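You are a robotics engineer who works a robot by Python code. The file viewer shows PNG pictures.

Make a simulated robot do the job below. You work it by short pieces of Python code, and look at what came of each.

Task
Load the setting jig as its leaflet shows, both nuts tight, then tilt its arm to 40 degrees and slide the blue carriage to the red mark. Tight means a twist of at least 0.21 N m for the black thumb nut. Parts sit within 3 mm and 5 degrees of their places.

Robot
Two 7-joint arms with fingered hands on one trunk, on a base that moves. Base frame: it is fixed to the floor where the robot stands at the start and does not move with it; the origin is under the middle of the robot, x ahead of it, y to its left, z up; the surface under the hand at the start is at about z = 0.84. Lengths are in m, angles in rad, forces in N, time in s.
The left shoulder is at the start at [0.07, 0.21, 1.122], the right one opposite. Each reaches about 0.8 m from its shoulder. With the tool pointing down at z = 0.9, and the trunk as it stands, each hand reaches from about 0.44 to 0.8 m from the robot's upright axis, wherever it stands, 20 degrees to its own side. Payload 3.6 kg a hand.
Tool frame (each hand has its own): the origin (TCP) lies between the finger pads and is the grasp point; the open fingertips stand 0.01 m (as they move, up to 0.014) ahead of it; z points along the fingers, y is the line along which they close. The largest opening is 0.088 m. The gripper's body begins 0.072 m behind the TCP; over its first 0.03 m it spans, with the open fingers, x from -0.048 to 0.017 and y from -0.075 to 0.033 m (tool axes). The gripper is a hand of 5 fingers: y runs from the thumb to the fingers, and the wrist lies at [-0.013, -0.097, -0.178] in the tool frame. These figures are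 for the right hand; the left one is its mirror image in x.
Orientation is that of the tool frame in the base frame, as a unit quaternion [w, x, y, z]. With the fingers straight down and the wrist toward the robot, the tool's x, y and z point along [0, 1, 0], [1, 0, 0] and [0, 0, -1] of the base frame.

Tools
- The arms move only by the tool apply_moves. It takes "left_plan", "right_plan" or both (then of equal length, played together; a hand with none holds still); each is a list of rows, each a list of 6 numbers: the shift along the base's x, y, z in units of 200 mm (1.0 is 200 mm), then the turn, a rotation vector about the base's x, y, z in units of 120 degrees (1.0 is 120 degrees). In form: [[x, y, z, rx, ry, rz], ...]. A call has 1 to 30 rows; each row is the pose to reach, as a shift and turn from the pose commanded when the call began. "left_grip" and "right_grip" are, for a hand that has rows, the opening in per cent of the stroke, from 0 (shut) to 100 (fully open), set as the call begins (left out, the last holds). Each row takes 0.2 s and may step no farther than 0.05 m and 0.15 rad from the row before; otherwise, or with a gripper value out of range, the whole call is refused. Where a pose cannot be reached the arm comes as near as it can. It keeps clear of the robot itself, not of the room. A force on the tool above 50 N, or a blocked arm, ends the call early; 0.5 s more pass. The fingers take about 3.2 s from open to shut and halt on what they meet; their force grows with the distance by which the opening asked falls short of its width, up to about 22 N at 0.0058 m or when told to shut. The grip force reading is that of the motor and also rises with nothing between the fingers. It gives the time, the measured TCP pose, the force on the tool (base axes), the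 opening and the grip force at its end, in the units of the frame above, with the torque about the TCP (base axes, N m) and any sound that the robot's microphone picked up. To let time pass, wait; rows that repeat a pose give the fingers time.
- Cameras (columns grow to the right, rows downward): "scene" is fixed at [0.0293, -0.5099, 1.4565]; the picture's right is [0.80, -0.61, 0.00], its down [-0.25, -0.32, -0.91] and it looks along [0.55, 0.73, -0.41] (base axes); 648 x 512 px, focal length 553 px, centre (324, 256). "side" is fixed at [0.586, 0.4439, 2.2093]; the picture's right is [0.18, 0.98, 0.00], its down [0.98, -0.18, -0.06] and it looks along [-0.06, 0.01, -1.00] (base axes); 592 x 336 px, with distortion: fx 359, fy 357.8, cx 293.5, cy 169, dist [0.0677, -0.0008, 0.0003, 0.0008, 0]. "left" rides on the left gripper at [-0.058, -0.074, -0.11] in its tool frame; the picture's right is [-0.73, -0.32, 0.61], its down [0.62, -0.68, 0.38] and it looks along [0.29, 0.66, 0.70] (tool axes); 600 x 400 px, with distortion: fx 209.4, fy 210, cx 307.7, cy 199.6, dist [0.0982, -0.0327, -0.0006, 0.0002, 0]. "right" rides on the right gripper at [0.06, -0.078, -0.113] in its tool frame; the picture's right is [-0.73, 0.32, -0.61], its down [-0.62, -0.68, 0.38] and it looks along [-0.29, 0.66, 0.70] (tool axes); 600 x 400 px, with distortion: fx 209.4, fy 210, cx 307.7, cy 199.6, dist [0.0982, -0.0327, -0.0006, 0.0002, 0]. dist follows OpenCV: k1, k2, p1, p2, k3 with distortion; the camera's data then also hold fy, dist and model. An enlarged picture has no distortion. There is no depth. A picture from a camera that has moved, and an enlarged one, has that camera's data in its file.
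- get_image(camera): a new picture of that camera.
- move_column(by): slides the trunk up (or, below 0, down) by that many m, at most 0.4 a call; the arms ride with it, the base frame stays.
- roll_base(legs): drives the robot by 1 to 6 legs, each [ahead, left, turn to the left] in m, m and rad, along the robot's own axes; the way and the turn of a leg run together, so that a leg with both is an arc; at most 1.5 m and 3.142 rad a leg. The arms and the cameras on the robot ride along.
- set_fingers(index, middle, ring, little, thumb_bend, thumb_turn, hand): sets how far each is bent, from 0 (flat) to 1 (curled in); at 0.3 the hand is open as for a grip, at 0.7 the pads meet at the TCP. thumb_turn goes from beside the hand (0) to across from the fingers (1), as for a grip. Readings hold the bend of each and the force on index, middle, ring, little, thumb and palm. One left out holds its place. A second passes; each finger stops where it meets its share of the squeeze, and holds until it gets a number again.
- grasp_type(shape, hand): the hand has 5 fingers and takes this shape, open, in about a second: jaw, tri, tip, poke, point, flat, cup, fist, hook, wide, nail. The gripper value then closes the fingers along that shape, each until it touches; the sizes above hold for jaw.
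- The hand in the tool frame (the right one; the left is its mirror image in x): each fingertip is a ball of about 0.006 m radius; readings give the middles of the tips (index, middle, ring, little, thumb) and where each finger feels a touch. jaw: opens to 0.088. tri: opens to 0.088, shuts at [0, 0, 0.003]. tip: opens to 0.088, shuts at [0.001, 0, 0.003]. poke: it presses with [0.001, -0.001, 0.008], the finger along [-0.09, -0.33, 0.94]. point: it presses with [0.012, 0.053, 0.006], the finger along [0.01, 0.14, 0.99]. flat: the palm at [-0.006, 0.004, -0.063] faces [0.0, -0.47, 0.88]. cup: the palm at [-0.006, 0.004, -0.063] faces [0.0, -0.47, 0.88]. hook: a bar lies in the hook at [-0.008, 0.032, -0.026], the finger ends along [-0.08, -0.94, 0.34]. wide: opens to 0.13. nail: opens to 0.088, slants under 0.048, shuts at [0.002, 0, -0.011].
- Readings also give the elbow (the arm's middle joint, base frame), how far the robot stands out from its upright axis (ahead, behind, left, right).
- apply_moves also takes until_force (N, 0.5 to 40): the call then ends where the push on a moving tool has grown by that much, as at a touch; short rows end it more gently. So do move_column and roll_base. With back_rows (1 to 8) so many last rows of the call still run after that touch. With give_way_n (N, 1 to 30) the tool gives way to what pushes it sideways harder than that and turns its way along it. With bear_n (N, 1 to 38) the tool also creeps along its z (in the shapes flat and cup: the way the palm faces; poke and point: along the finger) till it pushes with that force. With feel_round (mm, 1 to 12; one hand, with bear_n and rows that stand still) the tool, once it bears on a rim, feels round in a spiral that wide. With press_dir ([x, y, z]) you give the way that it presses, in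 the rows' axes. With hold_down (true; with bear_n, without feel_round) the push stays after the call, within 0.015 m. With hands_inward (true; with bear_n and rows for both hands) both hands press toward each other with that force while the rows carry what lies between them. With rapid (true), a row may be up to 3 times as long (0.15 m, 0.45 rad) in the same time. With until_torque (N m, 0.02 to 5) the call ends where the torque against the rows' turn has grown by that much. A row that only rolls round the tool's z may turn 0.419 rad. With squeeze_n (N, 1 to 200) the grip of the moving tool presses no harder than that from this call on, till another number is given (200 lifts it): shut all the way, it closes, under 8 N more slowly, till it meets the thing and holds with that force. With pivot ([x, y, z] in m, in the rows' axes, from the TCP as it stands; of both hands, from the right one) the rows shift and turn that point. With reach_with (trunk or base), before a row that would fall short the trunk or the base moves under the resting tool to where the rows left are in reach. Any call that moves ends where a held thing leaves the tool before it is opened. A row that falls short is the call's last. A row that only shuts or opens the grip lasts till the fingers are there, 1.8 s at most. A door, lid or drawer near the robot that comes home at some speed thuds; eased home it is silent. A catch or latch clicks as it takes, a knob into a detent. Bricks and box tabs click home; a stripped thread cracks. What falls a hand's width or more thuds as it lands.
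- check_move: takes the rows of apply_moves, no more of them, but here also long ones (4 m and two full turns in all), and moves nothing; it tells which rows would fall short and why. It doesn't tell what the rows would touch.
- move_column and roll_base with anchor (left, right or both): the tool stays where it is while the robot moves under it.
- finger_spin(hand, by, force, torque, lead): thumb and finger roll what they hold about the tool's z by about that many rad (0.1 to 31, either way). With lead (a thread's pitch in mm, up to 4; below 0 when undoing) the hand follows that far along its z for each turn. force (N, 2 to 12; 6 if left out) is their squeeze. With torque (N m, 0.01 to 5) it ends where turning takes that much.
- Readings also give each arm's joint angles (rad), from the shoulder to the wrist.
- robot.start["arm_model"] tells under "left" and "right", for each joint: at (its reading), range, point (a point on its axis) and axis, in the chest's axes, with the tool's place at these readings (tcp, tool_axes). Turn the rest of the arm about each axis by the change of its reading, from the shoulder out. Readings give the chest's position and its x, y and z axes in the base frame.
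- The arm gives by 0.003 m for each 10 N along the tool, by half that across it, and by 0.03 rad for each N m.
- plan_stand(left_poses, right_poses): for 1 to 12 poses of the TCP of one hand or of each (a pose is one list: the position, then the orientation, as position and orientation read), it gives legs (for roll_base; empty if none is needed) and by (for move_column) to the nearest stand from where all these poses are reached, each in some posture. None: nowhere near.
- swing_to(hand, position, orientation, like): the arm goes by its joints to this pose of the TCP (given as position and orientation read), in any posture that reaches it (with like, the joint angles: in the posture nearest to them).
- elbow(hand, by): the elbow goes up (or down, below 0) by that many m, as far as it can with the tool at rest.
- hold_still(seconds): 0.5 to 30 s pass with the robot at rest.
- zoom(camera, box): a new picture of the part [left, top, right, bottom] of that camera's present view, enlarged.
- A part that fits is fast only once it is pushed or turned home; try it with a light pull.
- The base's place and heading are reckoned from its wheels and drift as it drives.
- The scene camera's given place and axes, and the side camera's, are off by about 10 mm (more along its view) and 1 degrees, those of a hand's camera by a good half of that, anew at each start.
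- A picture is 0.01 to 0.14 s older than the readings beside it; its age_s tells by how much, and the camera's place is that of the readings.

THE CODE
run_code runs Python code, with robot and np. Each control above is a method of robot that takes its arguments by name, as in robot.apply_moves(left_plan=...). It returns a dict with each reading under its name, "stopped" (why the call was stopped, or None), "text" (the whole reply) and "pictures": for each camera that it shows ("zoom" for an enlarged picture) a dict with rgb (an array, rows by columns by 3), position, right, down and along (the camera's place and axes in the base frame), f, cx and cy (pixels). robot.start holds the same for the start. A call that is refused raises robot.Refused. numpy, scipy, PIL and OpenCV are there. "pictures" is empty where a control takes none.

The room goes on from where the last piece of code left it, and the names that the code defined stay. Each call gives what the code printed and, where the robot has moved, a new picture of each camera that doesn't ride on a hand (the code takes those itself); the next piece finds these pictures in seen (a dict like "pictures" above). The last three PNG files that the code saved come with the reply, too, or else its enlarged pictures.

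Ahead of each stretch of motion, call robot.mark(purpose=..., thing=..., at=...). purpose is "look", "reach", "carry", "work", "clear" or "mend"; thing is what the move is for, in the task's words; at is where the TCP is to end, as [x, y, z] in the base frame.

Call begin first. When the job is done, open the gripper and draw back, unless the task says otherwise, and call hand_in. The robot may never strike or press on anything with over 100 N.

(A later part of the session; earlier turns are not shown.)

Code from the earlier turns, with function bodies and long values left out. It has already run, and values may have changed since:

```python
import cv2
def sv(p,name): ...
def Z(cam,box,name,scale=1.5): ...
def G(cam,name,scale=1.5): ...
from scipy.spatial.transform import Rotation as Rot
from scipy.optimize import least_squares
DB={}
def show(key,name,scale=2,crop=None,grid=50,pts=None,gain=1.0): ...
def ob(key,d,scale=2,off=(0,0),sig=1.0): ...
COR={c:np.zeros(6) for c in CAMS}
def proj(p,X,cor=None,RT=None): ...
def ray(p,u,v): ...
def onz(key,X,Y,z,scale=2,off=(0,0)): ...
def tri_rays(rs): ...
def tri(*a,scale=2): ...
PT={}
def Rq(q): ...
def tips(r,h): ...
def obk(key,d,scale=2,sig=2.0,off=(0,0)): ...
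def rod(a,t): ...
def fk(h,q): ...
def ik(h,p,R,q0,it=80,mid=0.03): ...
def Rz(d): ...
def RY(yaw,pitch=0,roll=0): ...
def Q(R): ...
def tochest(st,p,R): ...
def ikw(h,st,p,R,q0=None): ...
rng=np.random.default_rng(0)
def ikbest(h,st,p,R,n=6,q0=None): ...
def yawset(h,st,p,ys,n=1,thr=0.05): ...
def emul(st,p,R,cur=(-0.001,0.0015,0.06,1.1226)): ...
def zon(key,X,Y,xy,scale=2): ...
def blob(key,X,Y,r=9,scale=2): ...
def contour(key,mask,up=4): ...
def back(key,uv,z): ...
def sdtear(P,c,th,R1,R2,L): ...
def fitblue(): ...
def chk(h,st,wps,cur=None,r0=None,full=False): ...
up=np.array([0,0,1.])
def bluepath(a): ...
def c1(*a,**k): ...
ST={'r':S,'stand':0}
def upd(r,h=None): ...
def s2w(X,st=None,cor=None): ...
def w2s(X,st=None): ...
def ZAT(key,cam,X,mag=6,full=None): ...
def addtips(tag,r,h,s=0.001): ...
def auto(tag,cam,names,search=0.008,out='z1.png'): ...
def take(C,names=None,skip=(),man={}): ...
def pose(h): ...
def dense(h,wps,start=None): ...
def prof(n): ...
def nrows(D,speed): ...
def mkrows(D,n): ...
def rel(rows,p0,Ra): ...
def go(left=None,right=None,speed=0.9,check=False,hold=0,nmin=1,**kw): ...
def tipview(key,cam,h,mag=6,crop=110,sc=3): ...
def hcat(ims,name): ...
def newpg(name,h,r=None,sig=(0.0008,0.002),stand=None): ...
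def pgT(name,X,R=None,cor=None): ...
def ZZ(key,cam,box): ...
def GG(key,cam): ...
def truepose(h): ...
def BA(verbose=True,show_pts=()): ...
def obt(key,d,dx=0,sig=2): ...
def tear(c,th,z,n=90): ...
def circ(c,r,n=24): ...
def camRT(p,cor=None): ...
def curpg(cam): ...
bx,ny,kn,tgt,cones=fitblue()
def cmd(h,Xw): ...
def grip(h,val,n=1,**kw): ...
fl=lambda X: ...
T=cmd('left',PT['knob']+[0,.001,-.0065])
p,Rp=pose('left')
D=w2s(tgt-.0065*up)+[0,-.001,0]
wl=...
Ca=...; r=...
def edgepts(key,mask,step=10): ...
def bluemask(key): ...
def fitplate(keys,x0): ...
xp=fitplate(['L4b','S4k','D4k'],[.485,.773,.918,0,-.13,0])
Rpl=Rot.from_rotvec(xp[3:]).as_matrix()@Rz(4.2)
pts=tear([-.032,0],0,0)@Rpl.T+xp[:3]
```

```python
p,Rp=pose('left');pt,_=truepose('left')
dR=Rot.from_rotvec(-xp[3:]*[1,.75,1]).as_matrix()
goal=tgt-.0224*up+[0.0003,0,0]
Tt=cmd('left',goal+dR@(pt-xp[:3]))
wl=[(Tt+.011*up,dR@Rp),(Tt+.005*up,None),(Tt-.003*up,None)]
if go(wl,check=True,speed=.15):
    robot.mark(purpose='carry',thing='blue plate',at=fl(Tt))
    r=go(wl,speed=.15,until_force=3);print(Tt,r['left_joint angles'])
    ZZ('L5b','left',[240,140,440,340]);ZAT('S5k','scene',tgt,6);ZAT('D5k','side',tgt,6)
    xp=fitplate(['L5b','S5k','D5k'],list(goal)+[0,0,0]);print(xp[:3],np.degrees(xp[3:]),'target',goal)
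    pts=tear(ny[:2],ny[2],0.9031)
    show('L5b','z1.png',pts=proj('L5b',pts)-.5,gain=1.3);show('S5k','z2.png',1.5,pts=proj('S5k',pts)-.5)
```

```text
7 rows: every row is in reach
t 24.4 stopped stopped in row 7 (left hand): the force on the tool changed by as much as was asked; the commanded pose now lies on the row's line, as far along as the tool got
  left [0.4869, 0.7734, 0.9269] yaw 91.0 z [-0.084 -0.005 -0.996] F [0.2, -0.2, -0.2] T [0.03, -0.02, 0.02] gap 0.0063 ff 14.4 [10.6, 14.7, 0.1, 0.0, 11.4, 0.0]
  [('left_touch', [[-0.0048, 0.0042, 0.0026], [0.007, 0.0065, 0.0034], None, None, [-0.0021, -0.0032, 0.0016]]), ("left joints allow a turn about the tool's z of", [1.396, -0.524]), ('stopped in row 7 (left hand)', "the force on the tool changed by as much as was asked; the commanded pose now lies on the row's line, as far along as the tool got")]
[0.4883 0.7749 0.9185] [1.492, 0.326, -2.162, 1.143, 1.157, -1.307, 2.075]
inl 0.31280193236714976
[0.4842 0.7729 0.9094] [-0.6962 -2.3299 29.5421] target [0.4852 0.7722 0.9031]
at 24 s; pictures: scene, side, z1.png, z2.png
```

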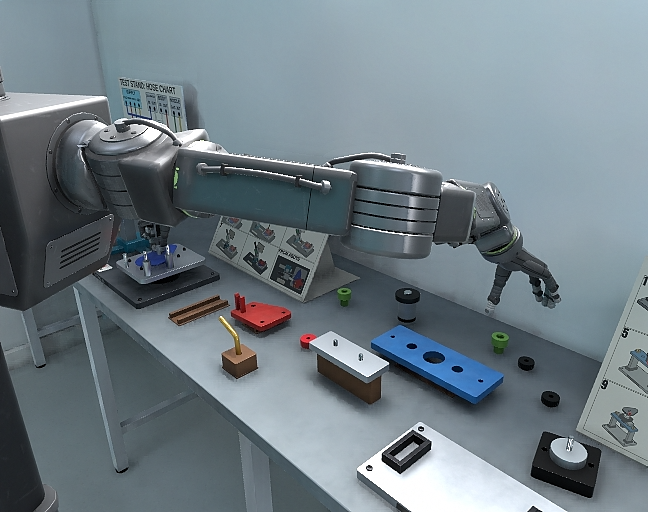

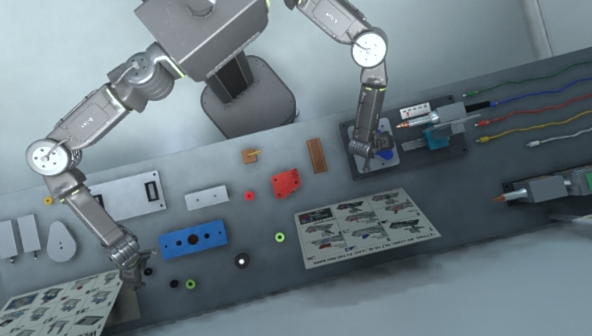

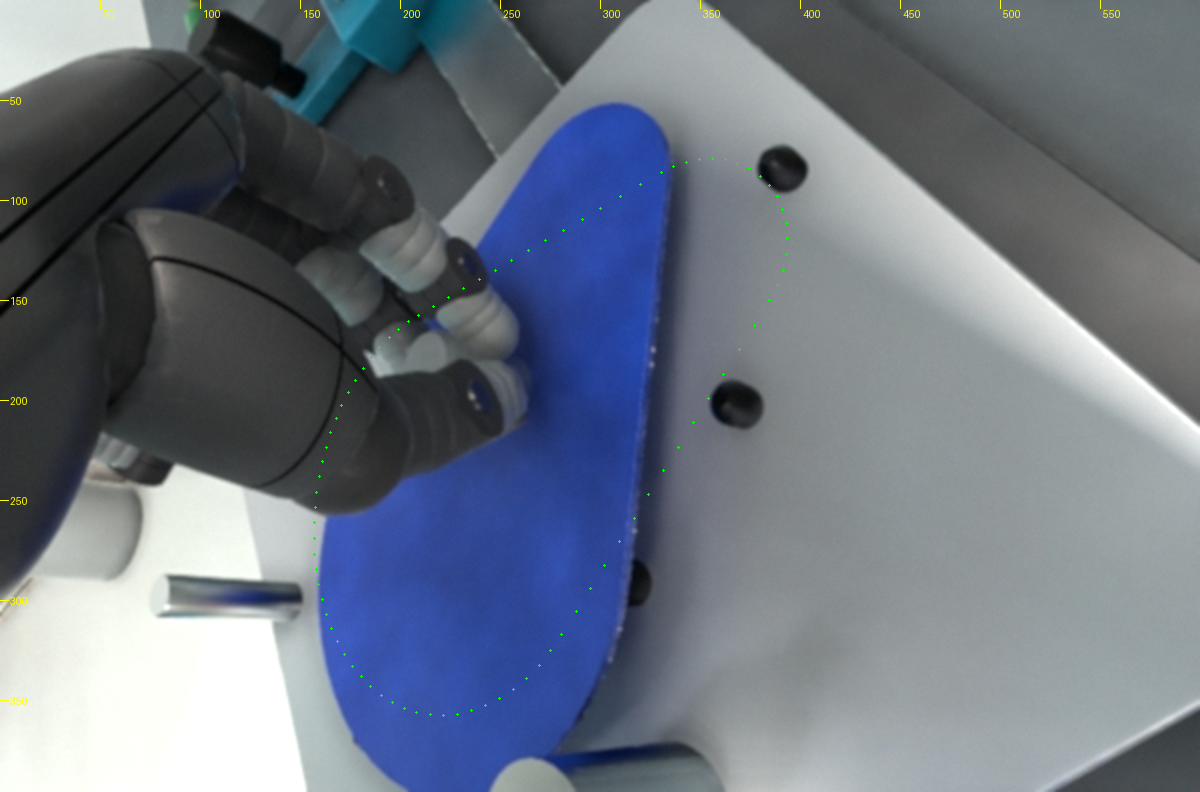

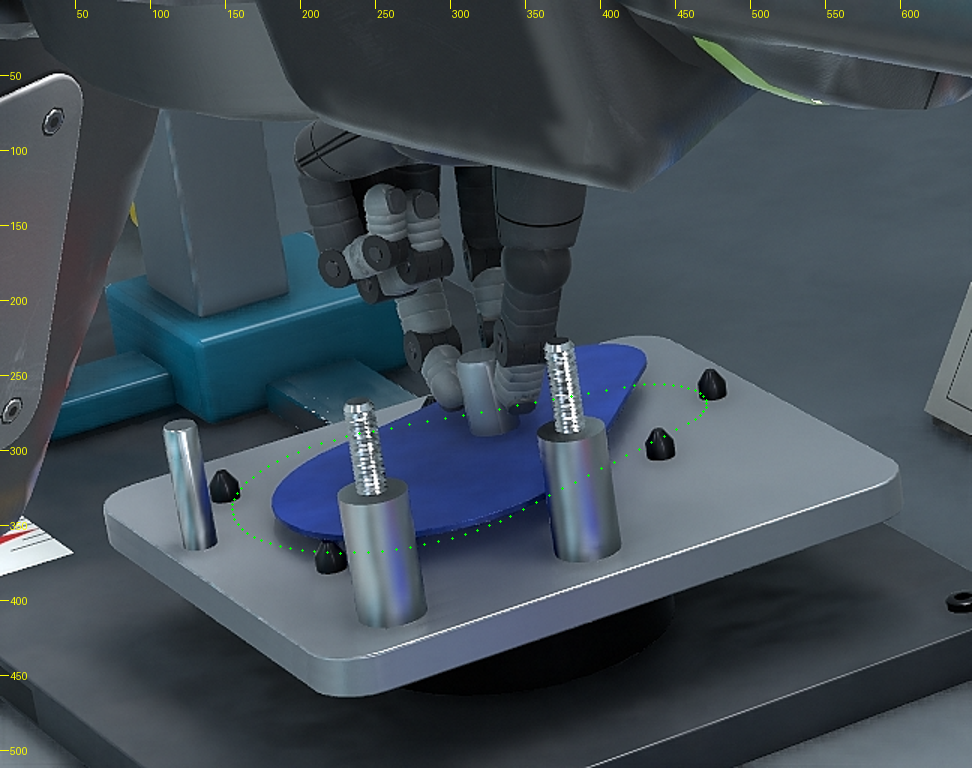

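```python
print(ST['r']['left_fingertips'],ST['r']['left_bend'])
x5=fitplate(['L5b','S5k','D5k'],[.484,.773,.911,0,0,.55]);print(x5[:3],np.degrees(x5[3:]))
def lookblue(x0):
    ZZ('L6b','left',[240,140,440,340]);ZAT('S6k','scene',tgt,6);ZAT('D6k','side',tgt,6)
    x=fitplate(['L6b','S6k','D6k'],x0);print(x[:3],np.degrees(x[3:]),'goal',tgt-.0224*up)
    pts=tear([-.032,0],0,0)@(Rot.from_rotvec(x[3:]).as_matrix()@Rz(4.2)).T+x[:3]
    show('L6b','z1.png',pts=proj('L6b',pts)-.5,gain=1.3);show('S6k','z2.png',1.5,pts=proj('S6k',pts)-.5);show('D6k','z3.png',2,pts=proj('D6k',pts)-.5);return x
xp=lookblue(x5)
```

```text
[[-0.0084, 0.0065, 0.0036], [0.0094, 0.0107, 0.0035], [0.021, -0.0034, -0.0548], [0.0311, -0.0055, -0.0585], [-0.0034, -0.0072, 0.0013]] [0.7, 0.66, 1.0, 1.0, 0.67, 1.0]
inl 0.31280193236714976
[0.4842 0.7729 0.9094] [-0.6962 -2.3299 29.5421]
inl 0.33454106280193235
[0.4846 0.773  0.9098] [-1.3854 -2.0073 29.9295] goal [0.4849 0.7722 0.9031]
at 24 s; pictures: z1.png, z2.png, z3.png
```

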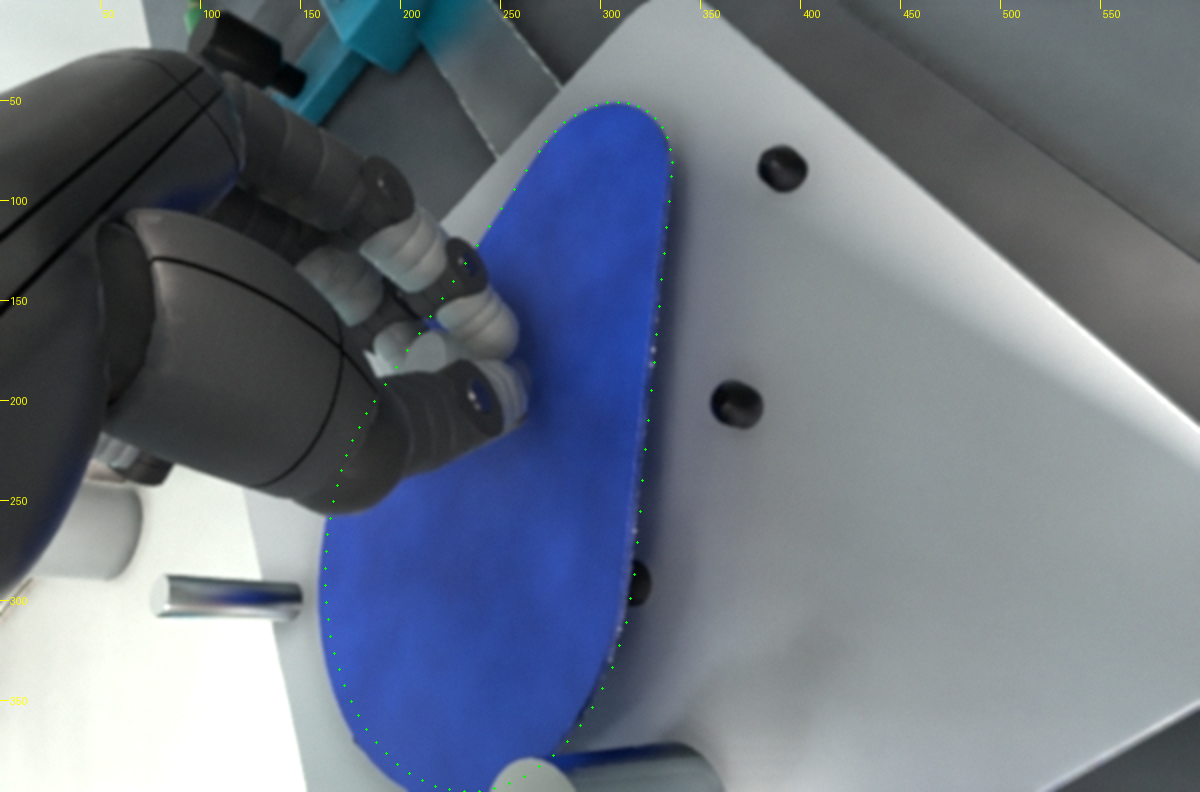

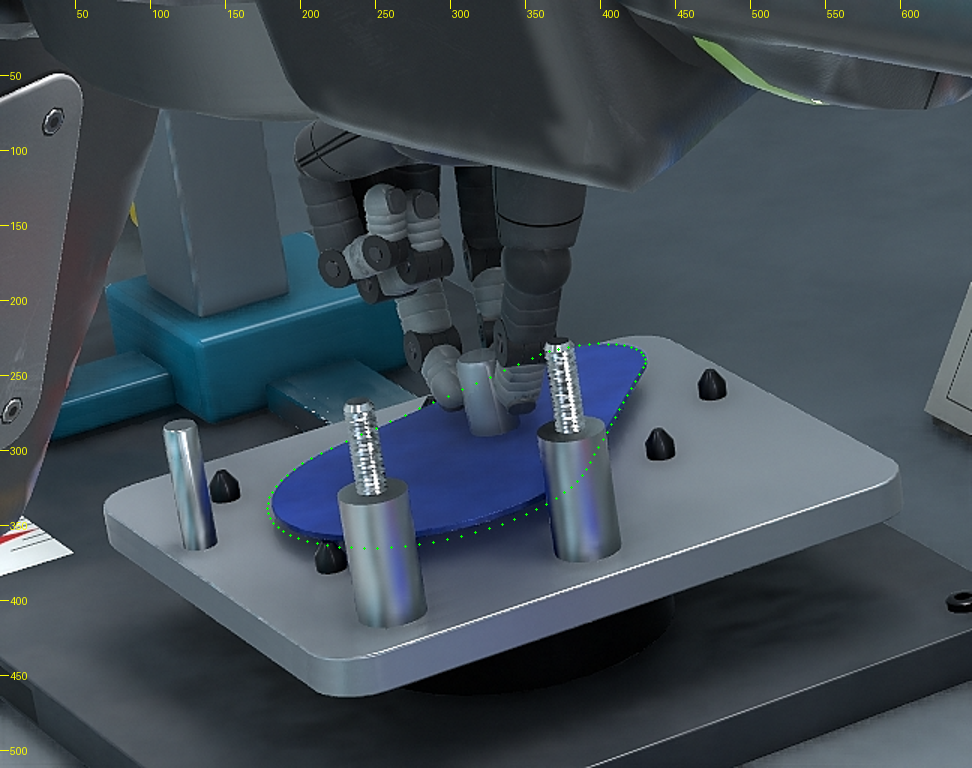

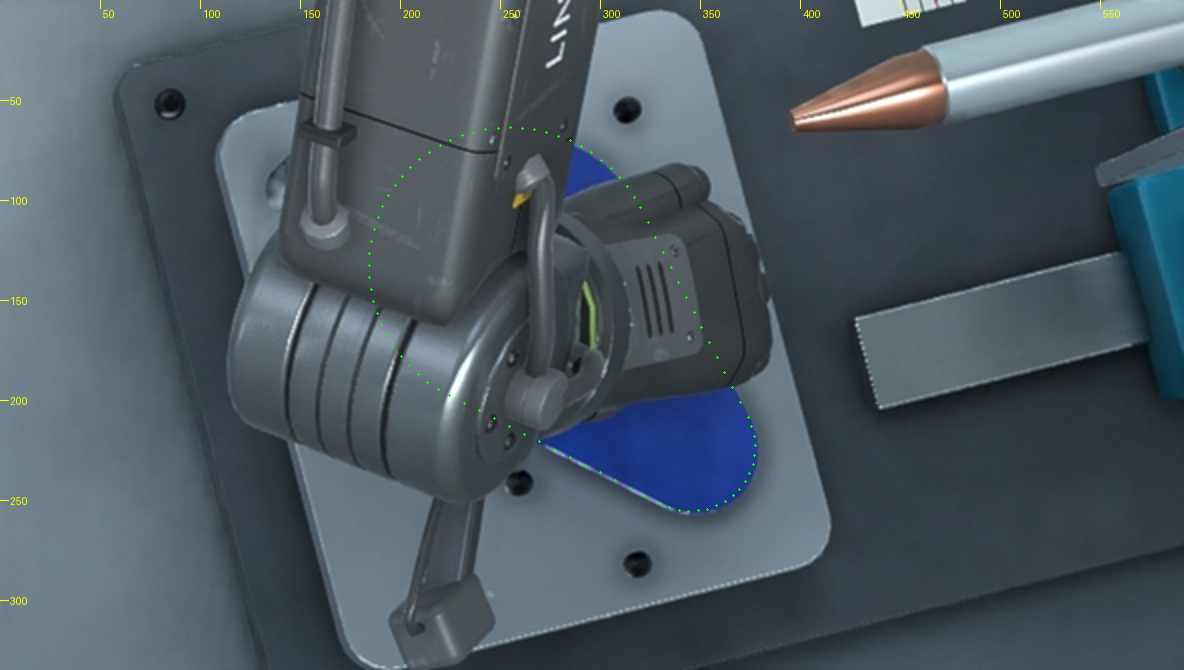

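```python
def fitplate(keys,x0):
    rs=[]
    for k in keys:
        e=edgepts(k,bluemask(k));rr=[ray(k,*q) for q in e];rs.append((rr[0][0],np.array([d for T,d in rr])))
    def res(x):
        R=Rot.from_rotvec(x[3:]).as_matrix()@Rz(4.2);n=R[:,2];out=[]
        for T,d in rs:
            P=T+d*(((x[:3]-T)@n)/(d@n))[:,None];out.append(sdtear((P-x[:3])@R,np.array([-.032,0]),0,.044,.02,.076))
        return np.concatenate(out)
    best=None
    for i in range(25):
        x=np.array(x0)+(rng.normal(size=6)*[.001,.001,.002,.02,.03,.06] if i else 0)
        for fs in(.001,.0004): s=least_squares(res,x,loss='arctan',f_scale=fs,x_scale=[.001]*3+[.02]*3,max_nfev=30);x=s.x
        if best is None or s.cost<best.cost: best=s
    print('inl',np.mean(np.abs(best.fun)<.0007));return best.x
xp=fitplate(['L6b','S6k','D6k'],[.4845,.7735,.9115,0,0,.5]);print(xp[:3],np.degrees(xp[3:]))
p,Rp=pose('left');pt,_=truepose('left')
dR=Rot.from_rotvec(-xp[3:]*[0,0,1]).as_matrix();goal=tgt-.0224*up
Tt=cmd('left',np.r_[goal[:2],xp[2]+.0025]+dR@(pt-xp[:3]))
wl=[(p+.0025*up,None),(Tt,dR@Rp)]
if abs(np.degrees(xp[5])-29)<3 and go(wl,check=True,speed=.5):
    robot.mark(purpose='mend',thing='blue plate',at=fl(Tt))
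    p0,Ra=pose('left');rows=[(p+.0025*up,Rp)]+mkrows(dense('left',wl[1:],(p+.0025*up,Rp)),8)
    r=upd(robot.apply_moves(left_plan=rel(rows,p0,Ra)),'left');print(r['left_fingertips'])
    xp=lookblue(np.r_[goal[:2],xp[2]+.0025,0,0,0])
```

```text
inl 0.36835748792270534
[0.4856 0.7737 0.91  ] [-2.2818 -1.6708 30.2366]
9 rows: every row is in reach
t 26.9 stopped None
  left [0.4866, 0.7732, 0.9289] yaw 60.9 z [-0.077  0.037 -0.996] F [-0.3, 0.2, -1.6] T [-0.01, -0.03, 0.02] gap 0.006 ff 13.9 [9.9, 16.3, 0.1, 0.0, 10.9, 0.1]
  [('left_touch', [[-0.0042, 0.0052, 0.0027], [0.0059, 0.0074, 0.0036], None, None, [-0.0037, -0.0022, 0.0012]]), ("left joints allow a turn about the tool's z of", [0.873, -1.047])]
[[-0.0078, 0.0076, 0.0029], [0.0084, 0.009, 0.0031], [0.021, -0.0034, -0.0548], [0.0311, -0.0055, -0.0585], [-0.0068, -0.0038, 0.0001]]
inl 0.3474285714285714
[0.4846 0.7744 0.9118] [ 0.3632 -0.7012  8.0329] goal [0.4849 0.7722 0.9031]
at 27 s; pictures: scene, side, z1.png, z2.png, z3.png
```

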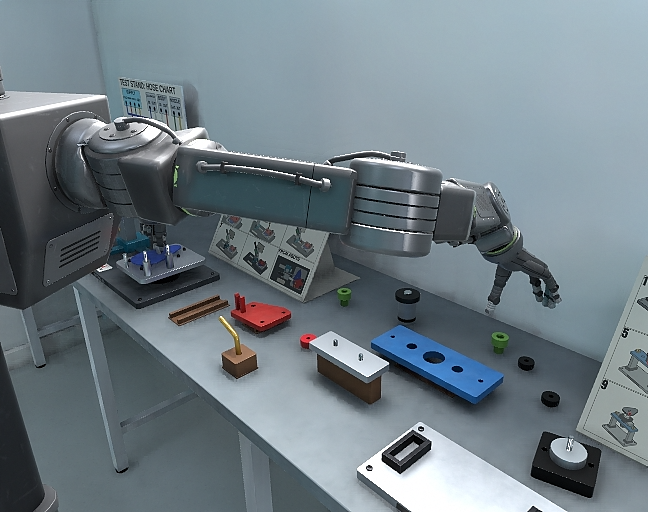

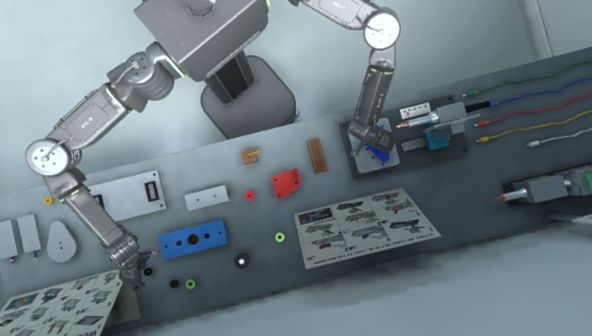

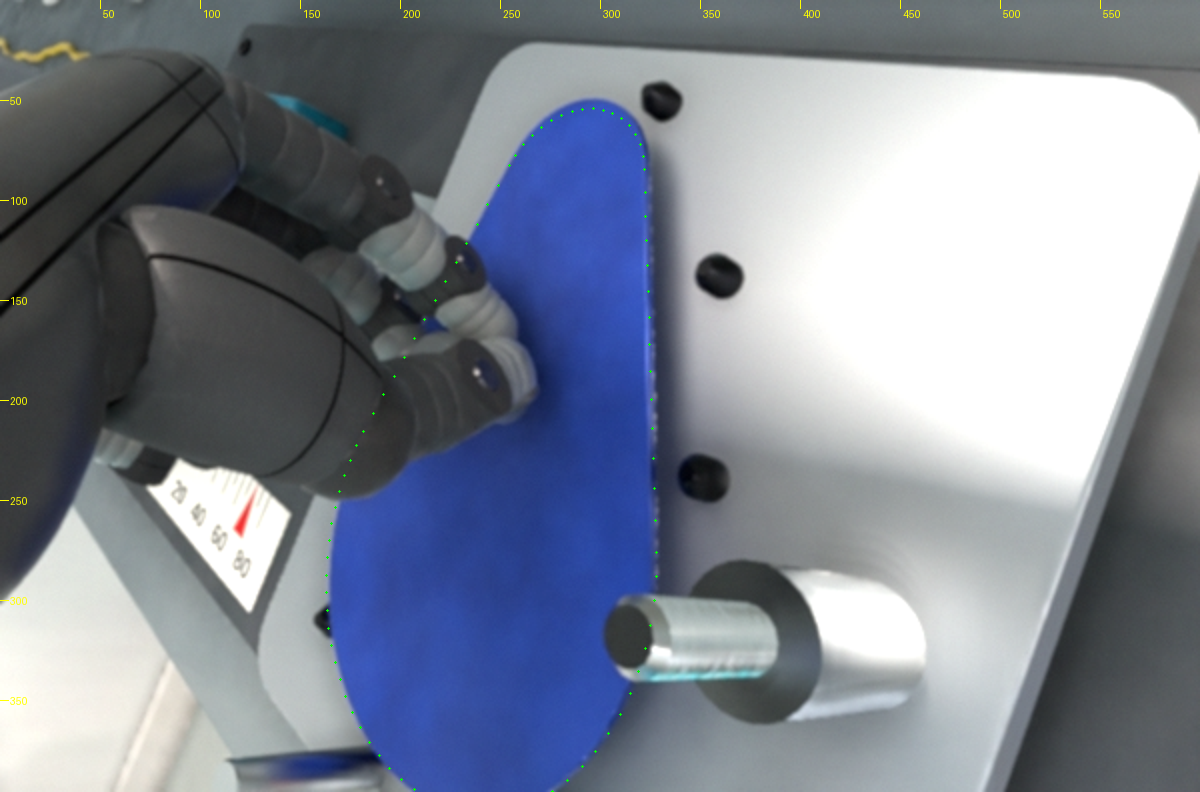

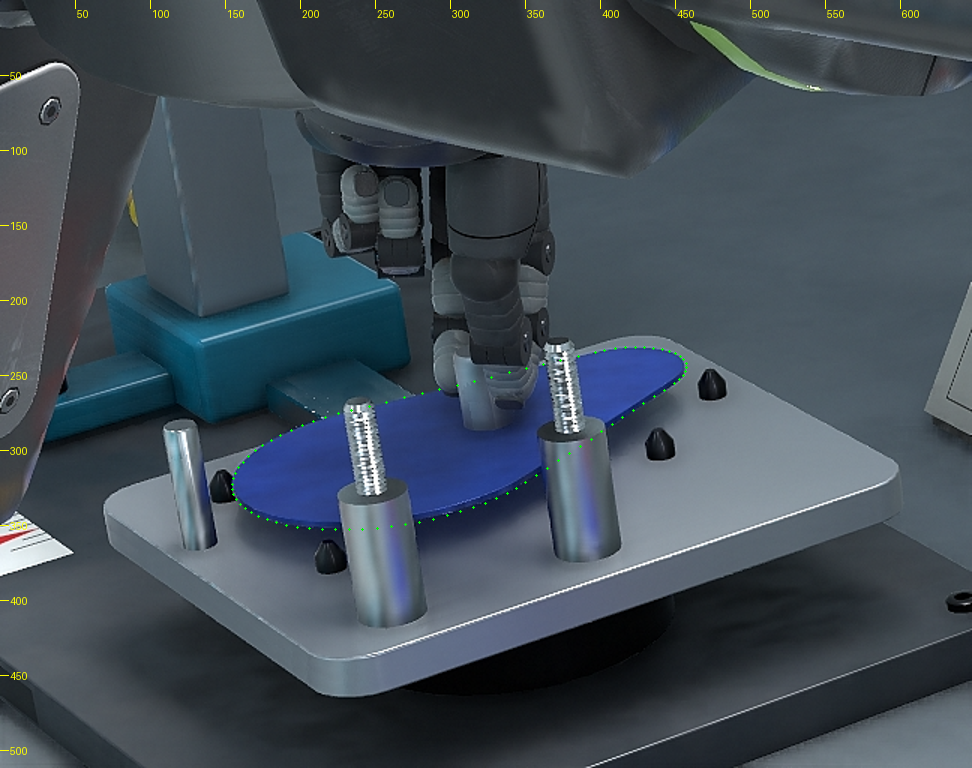

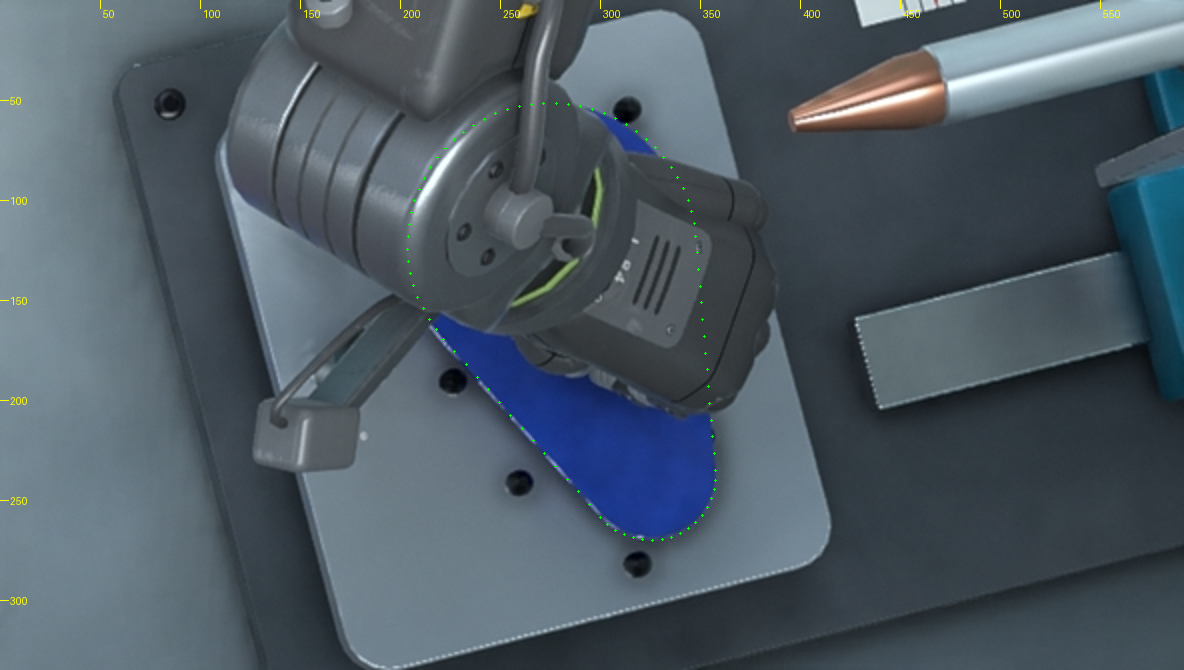

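```python
Ca=auto('L6','left',['c4','c5','c6'],0.005,'z3.png');take(Ca);ob('L6b',dict(s2=(628,636)));BA(0);print(COR['pg'+curpg('left')])
xp=lookblue(xp)
p,Rp=pose('left');pt,_=truepose('left')
dR=Rot.from_rotvec(-(xp[3:]+.008)*[0,0,1]).as_matrix()
Tt=cmd('left',goal+dR@(pt-xp[:3]))
if abs(np.degrees(xp[5])-8)<4:
    robot.mark(purpose='mend',thing='blue plate',at=fl(Tt))
    top=np.r_[Tt[:2],p[2]+.0005]
    rows=[((p+top)/2,Rot.from_rotvec(Rot.from_matrix(dR).as_rotvec()*.6).as_matrix()@Rp),(top,dR@Rp),(top-.002*up,dR@Rp),(top-.005*up,dR@Rp),(Tt+.001*up,dR@Rp),(Tt-.0015*up,dR@Rp)]
    r=upd(robot.apply_moves(left_plan=rel(rows,p,Rp),until_force=4),'left');print(r['left_fingertips'],Tt)
    xp=lookblue(np.r_[goal,0,0,0])
```

```text
[-0.0005  0.     -0.0007  0.0008  0.0001  0.0002]
inl 0.3866213151927438
[0.4853 0.7727 0.912 ] [ 0.2318 -0.8176  7.5362] goal [0.4849 0.7722 0.9031]
t 28.7 stopped None
  left [0.4848, 0.7718, 0.9203] yaw 53.2 z [-0.069  0.046 -0.997] F [1.9, -1.1, -0.8] T [0.05, 0.01, 0.04] gap 0.0066 ff 14.3 [8.5, 16.5, 0.0, 0.0, 13.3, 0.1]
  [('left_touch', [[-0.0045, 0.0057, 0.0029], [0.0054, 0.007, 0.0048], None, None, [-0.0049, -0.0023, 0.0011]]), ("left joints allow a turn about the tool's z of", [0.698, -1.222])]
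[[-0.0078, 0.0076, 0.0029], [0.0084, 0.009, 0.0031], [0.021, -0.0034, -0.0548], [0.0311, -0.0055, -0.0585], [-0.0067, -0.0037, -0.0007]] [0.4858 0.7727 0.92  ]
inl 0.4411111111111111
[0.485  0.7715 0.9031] [-0.5795 -0.4435 -1.2545] goal [0.4849 0.7722 0.9031]
at 29 s; pictures: scene, side, z1.png, z2.png, z3.png
```

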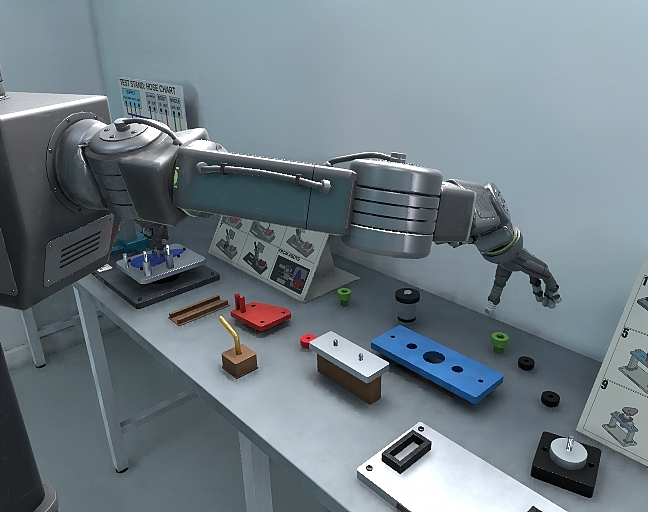

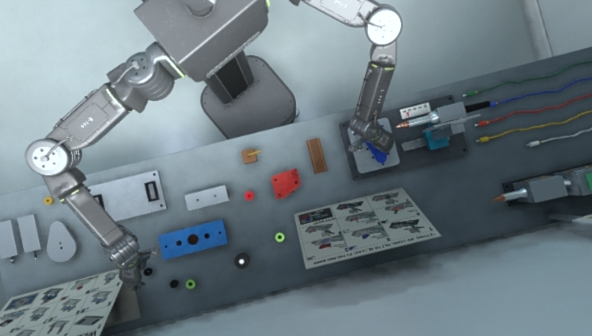

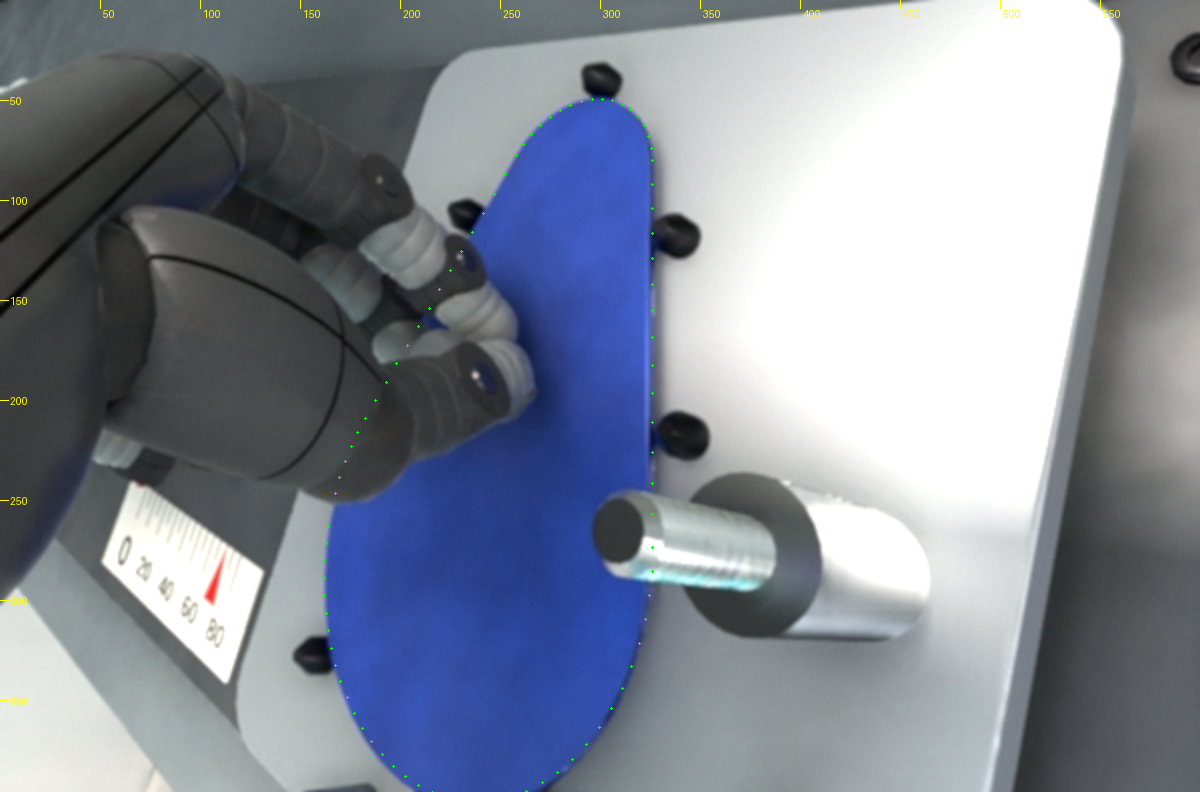

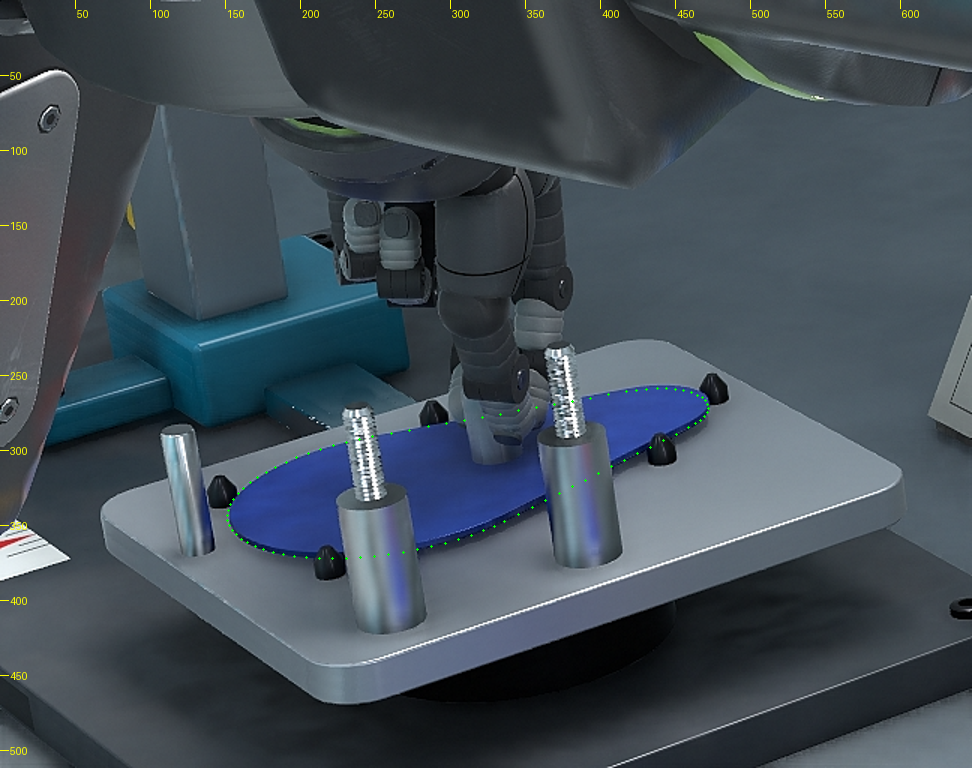

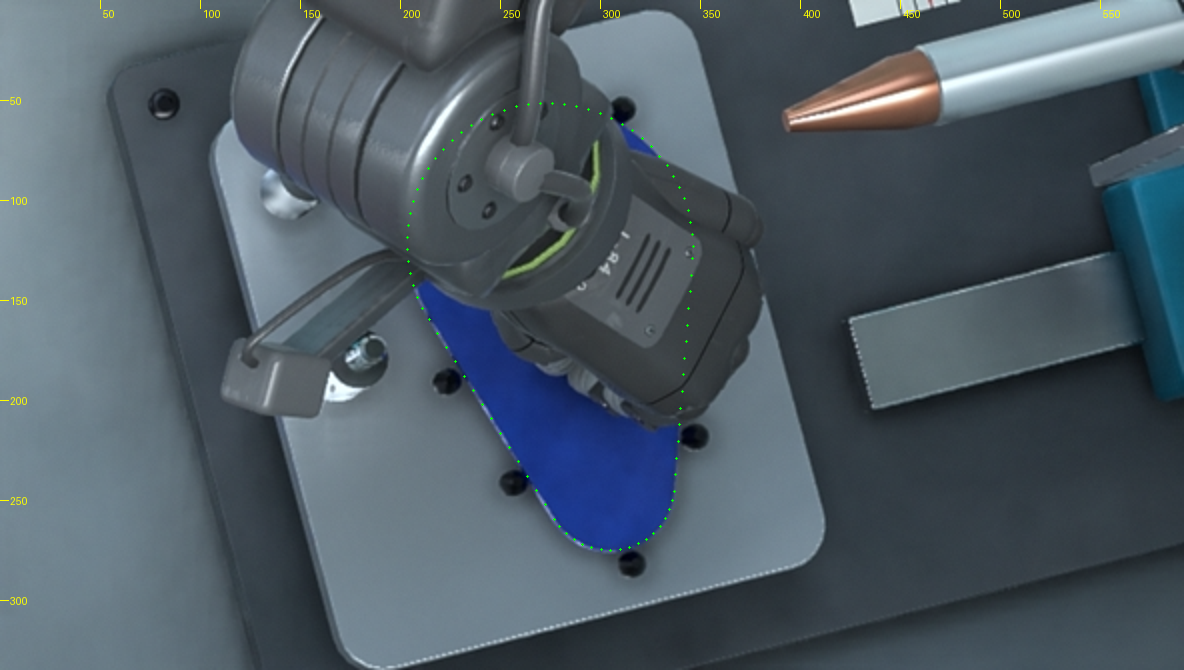

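```python
ZAT('D7r','side',PT['h1']*.5+PT['h3']*.5,6)
a=np.asarray(DB['D7r']['rgb']).astype(float)
m=(a[...,0]-a[...,1])-45; m[:,:150]=-50
cr=contour('D7r',m);Pr=back('D7r',cr[::4],PT['h1'][2])
ur=PT['h2']-PT['h1'];thr=np.degrees(np.arctan2(ur[1],ur[0]));us=PT['s2']-PT['s1'];ths=np.degrees(np.arctan2(us[1],us[0]));print(thr,ths,np.linalg.norm(ur),np.linalg.norm(us))
Lr=((Pr-PT['h1'])@Rz(thr))[:,:2]
M=cv2.moments((Lr*1000).astype(np.float32));com=np.array([M['m10'],M['m01']])/M['m00'];print('area',M['m00'],'com',com)
print(cv2.approxPolyDP((Lr*1000).astype(np.float32),0.6,True)[:,0,:].round(1).tolist())
print('h3',(PT['h3']-PT['h1'])@Rz(thr),'post',(PT['post']-PT['s1'])@Rz(ths),'fork',(np.array([[0.5304,0.4408,0.9056],[0.5291,0.462,0.9057]])-PT['h1'])@Rz(thr))
for yw in(12,16,20):
    ey=np.array([np.cos(np.radians(yw)),np.sin(np.radians(yw))]);ex=np.array([-ey[1],ey[0]]);q=np.c_[(Lr*1000-com)@ex+4,(Lr*1000-com)@ey]
    print(yw,'thumb',q[(abs(q[:,0])<.6)&(q[:,1]<0)][:,1].mean().round(1),[q[(abs(q[:,0]-x)<.6)&(q[:,1]>0)][:,1].mean().round(1) for x in(-12,-5,9,23,36)])
```

```text
4.131217683328542 4.17282930185312 0.05797336891208054 0.05803292910575436
area 8355.08042133681 com [21.6762 33.6226]
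[[-22.5, 86.69999694824219], [-23.799999237060547, 82.5], [-16.5, -1.7000000476837158], [-15.399999618530273, -8.5], [-13.0, -12.199999809265137], [-9.0, -14.600000381469727], [-5.300000190734863, -15.199999809265137], [62.0, -15.100000381469727], [66.0, -14.5], [70.0, -12.100000381469727], [72.0, -9.399999618530273], [73.0, -5.099999904632568], [72.5, 18.299999237060547], [57.599998474121094, 51.400001525878906], [40.70000076293945, 85.69999694824219], [36.70000076293945, 88.0], [-19.700000762939453, 87.80000305175781]]
h3 [ 0.0288  0.0719 -0.    ] post [-0.0175  0.08   -0.0259] fork [[-0.0054  0.062   0.0388]
 [-0.0052  0.0832  0.0389]]
12 thumb -41.8 [np.float64(44.3), np.float64(42.7), np.float64(39.8), np.float64(36.3), np.float64(33.2)]
16 thumb -42.6 [np.float64(42.7), np.float64(41.4), np.float64(39.7), np.float64(37.2), np.float64(35.1)]
20 thumb -43.6 [np.float64(41.1), np.float64(40.5), np.float64(39.8), np.float64(38.1), np.float64(37.0)]
at 29 s; pictures: 318_zoom.png
```

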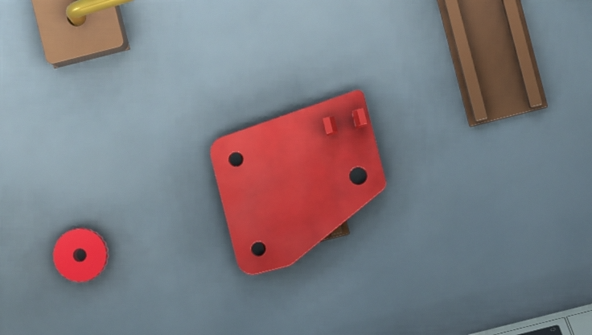

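```python
p,Rp=pose('left')
yw=15;ey=np.array([np.cos(np.radians(yw)),np.sin(np.radians(yw))]);ex=np.array([-ey[1],ey[0]])
gl=np.r_[(com-3*ex-1.3*ey)/1000,-0.003];Gw=PT['h1']+Rz(thr)@gl;Gs=w2s(Gw);Rr=RY(thr+yw+0.15)
wl=[(p+[0,0,.022],None),(p+[.03,-.025,.06],None),([.54,.68,1.01],RY(42)),([.56,.5,.99],RY(24)),(Gs+.05*up,Rr)]
if go(wl,check=True):
    robot.mark(purpose='clear',thing='blue plate',at=fl(p+[.03,-.025,.06]))
    grip('left',32)
    robot.mark(purpose='reach',thing='red plate',at=fl(Gs))
    go(wl,speed=.8)
    r=upd(robot.grasp_type(shape='wide',hand='left'),'left');print(r['left_fingertips'],r['left_joint angles'],Gs)
    ZAT('S6k','scene',tgt,6);ZAT('D6k','side',tgt,6)
    x=fitplate(['S6k','D6k'],np.r_[goal,0,0,0]);print(x[:3],np.degrees(x[3:]))
    pts=np.vstack([tear(ny[:2],ny[2],0.9031),[PT['s1'],PT['s2'],PT['post']]])
    show('S6k','z1.png',1.5,pts=proj('S6k',pts)-.5)
    Ca=auto('L8','left',['h1','h2','h3','rd','dm','g2','bp5'],0.004,'z2.png');show('L8_full','z3.png')
```

```text
12 rows: every row is in reach
t 30.6 stopped None
  left [0.485, 0.7724, 0.9184] yaw 53.3 z [-0.07   0.044 -0.997] F [0.1, 0.1, 0.7] T [0.01, 0.0, -0.02] gap 0.0274 ff 0.0 [0.0, 0.0, 0.1, 0.0, 0.0, 0.0]
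  [('left_mean force', [0.91, -0.24, -0.05]), ('right_mean force', [0.11, -0.03, -0.14]), ("left joints allow a turn about the tool's z of", [0.698, -1.222])]
t 33.8 stopped None
  left [0.5596, 0.4145, 0.9126] yaw 18.8 z [ 0.002  0.003 -1.   ] F [0.3, 0.3, -0.9] T [-0.01, -0.02, 0.0] gap 0.0274 ff 0.1 [0.0, 0.0, 0.1, 0.0, 0.0, 0.0]
  [("left joints allow a turn about the tool's z of", [0.873, -0.873])]
t 34.7 stopped None
  left [0.5596, 0.4145, 0.9122] yaw 19.0 z [ 0.002  0.003 -1.   ] F [0.0, -0.3, 0.5] T [-0.02, -0.02, 0.03] gap 0.1277 ff 0.1 [0.1, 0.1, 0.0, 0.1, 0.0, 0.1]
[[-0.0049, 0.0679, -0.0108], [0.0092, 0.0691, -0.01], [0.0232, 0.0625, -0.0095], [0.0385, 0.0582, -0.0251], [0.0003, -0.0698, -0.0108]] [1.304, -0.045, -1.96, 1.408, 0.632, -1.124, 1.66] [0.5605 0.4148 0.8639]
inl 0.5852090032154341
[0.4855 0.7716 0.902 ] [ 0.8796 -0.2295 -1.1152]
at 35 s; pictures: scene, side, z1.png, z2.png, z3.png
```

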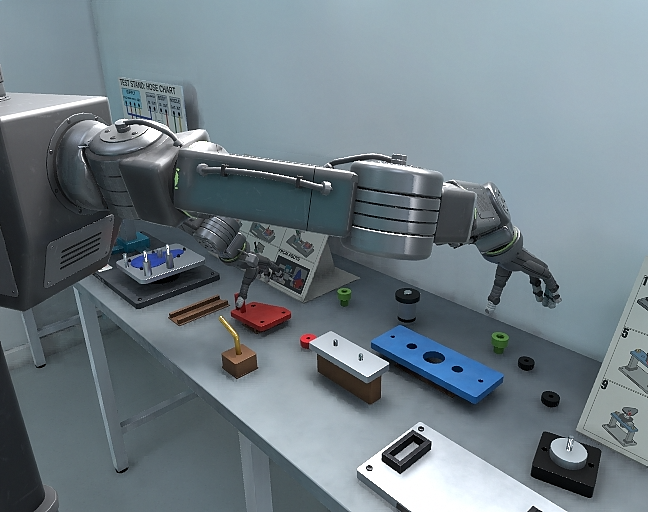

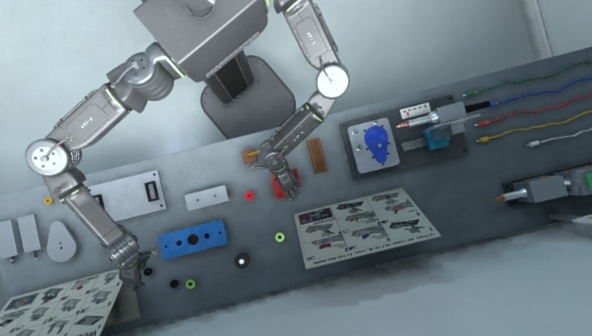

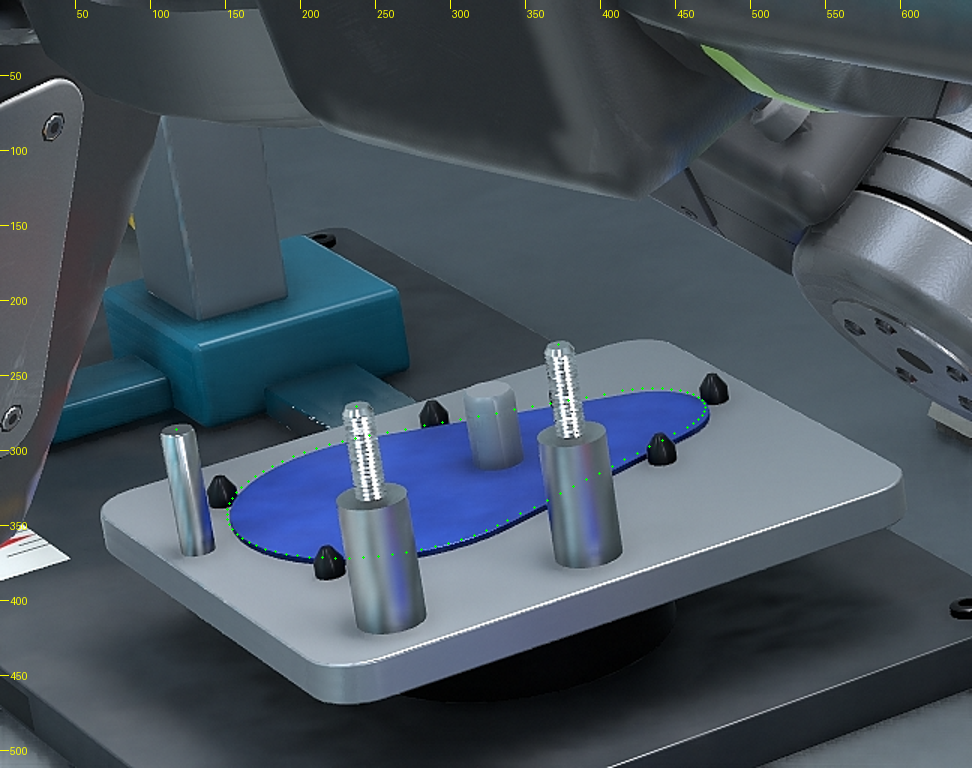

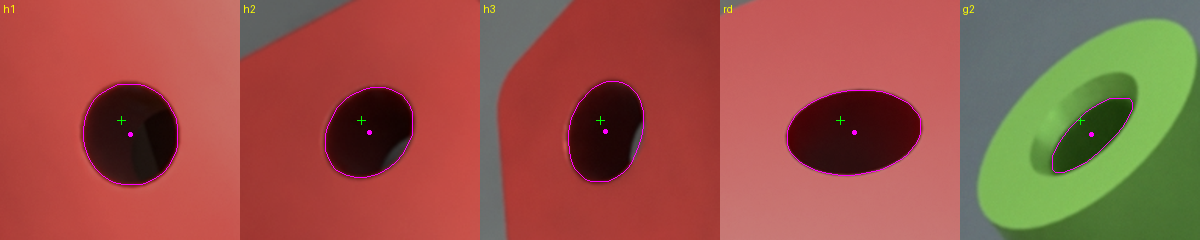

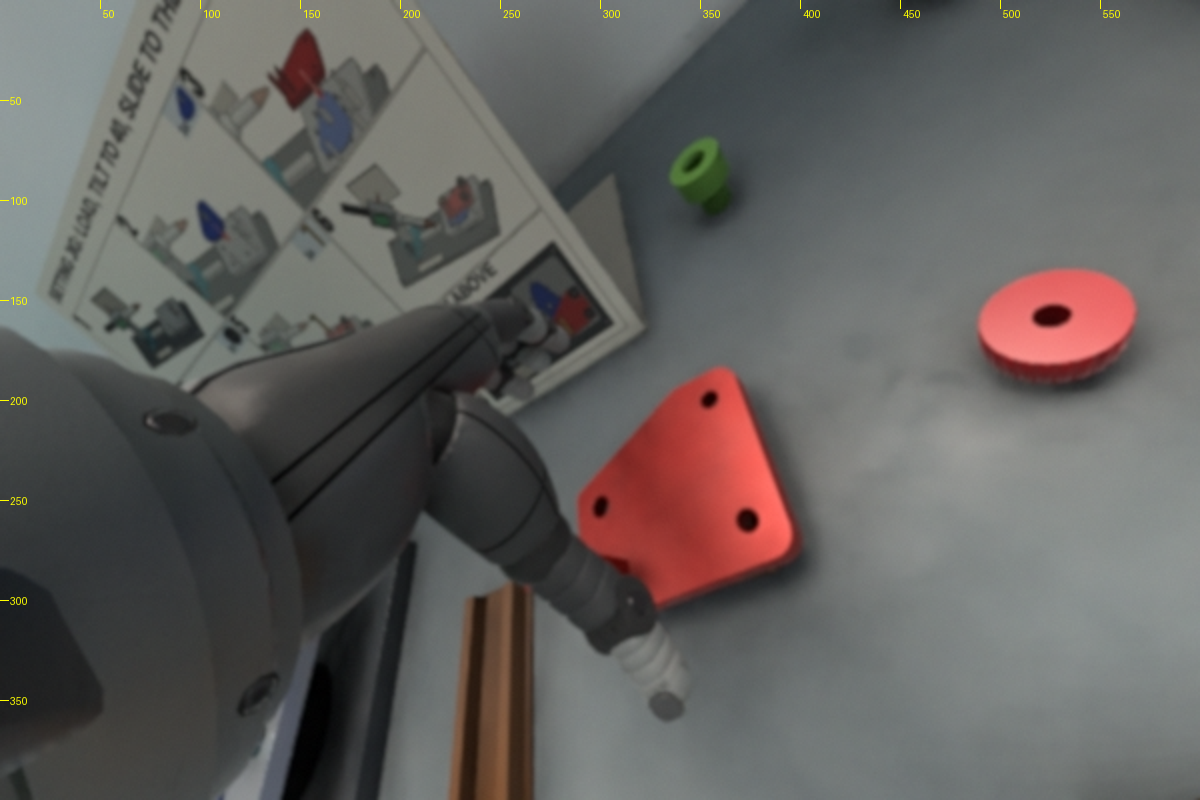

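```python
take(Ca,skip=['g2']);BA(0);print(COR['pg'+curpg('left')],COR['left'])
Gw=PT['h1']+Rz(thr)@gl;T=cmd('left',Gw)
robot.mark(purpose='reach',thing='red plate',at=fl(T))
r=go([(T+.02*up,RY(thr+yw+.15)),(T+.0005*up,None)],speed=.25,left_grip=77);print(r['left_fingertips'],T)
pt,Rt=truepose('left');print(pt,(np.array(r['left_fingertips'])@Rt.T+pt))
ZAT('S9','scene',Gw,6);show('S9','z1.png',1.5)
GG('L9','left');show('L9','z2.png',gain=1.3);ZAT('D9','side',Gw,6);show('D9','z3.png')
```

```text
[ 0.0003  0.0001  0.0002 -0.     -0.      0.    ] [ 0.0038 -0.0015 -0.0192 -0.004  -0.0079  0.0025]
t 36.4 stopped None
  left [0.5612, 0.4161, 0.8637] yaw 19.0 z [ 0.002  0.003 -1.   ] F [0.9, 1.1, -0.2] T [-0.02, 0.01, -0.01] gap 0.1004 ff 0.0 [0.1, 0.1, 0.1, 0.1, 0.0, 0.0]
  [("left joints allow a turn about the tool's z of", [0.873, -0.698])]
[[-0.005, 0.0558, -0.0012], [0.0089, 0.0564, -0.0002], [0.0232, 0.0565, -0.0032], [0.0358, 0.0538, -0.0196], [-0.0006, -0.0562, -0.0021]] [0.5595 0.4143 0.8635]
[0.5605 0.4129 0.8637] [[0.6149 0.4262 0.8652]
 [0.611  0.4395 0.8642]
 [0.6065 0.4531 0.8672]
 [0.5998 0.464  0.8837]
 [0.5075 0.3941 0.8656]]
at 36 s; pictures: scene, side, z1.png, z2.png, z3.png
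```

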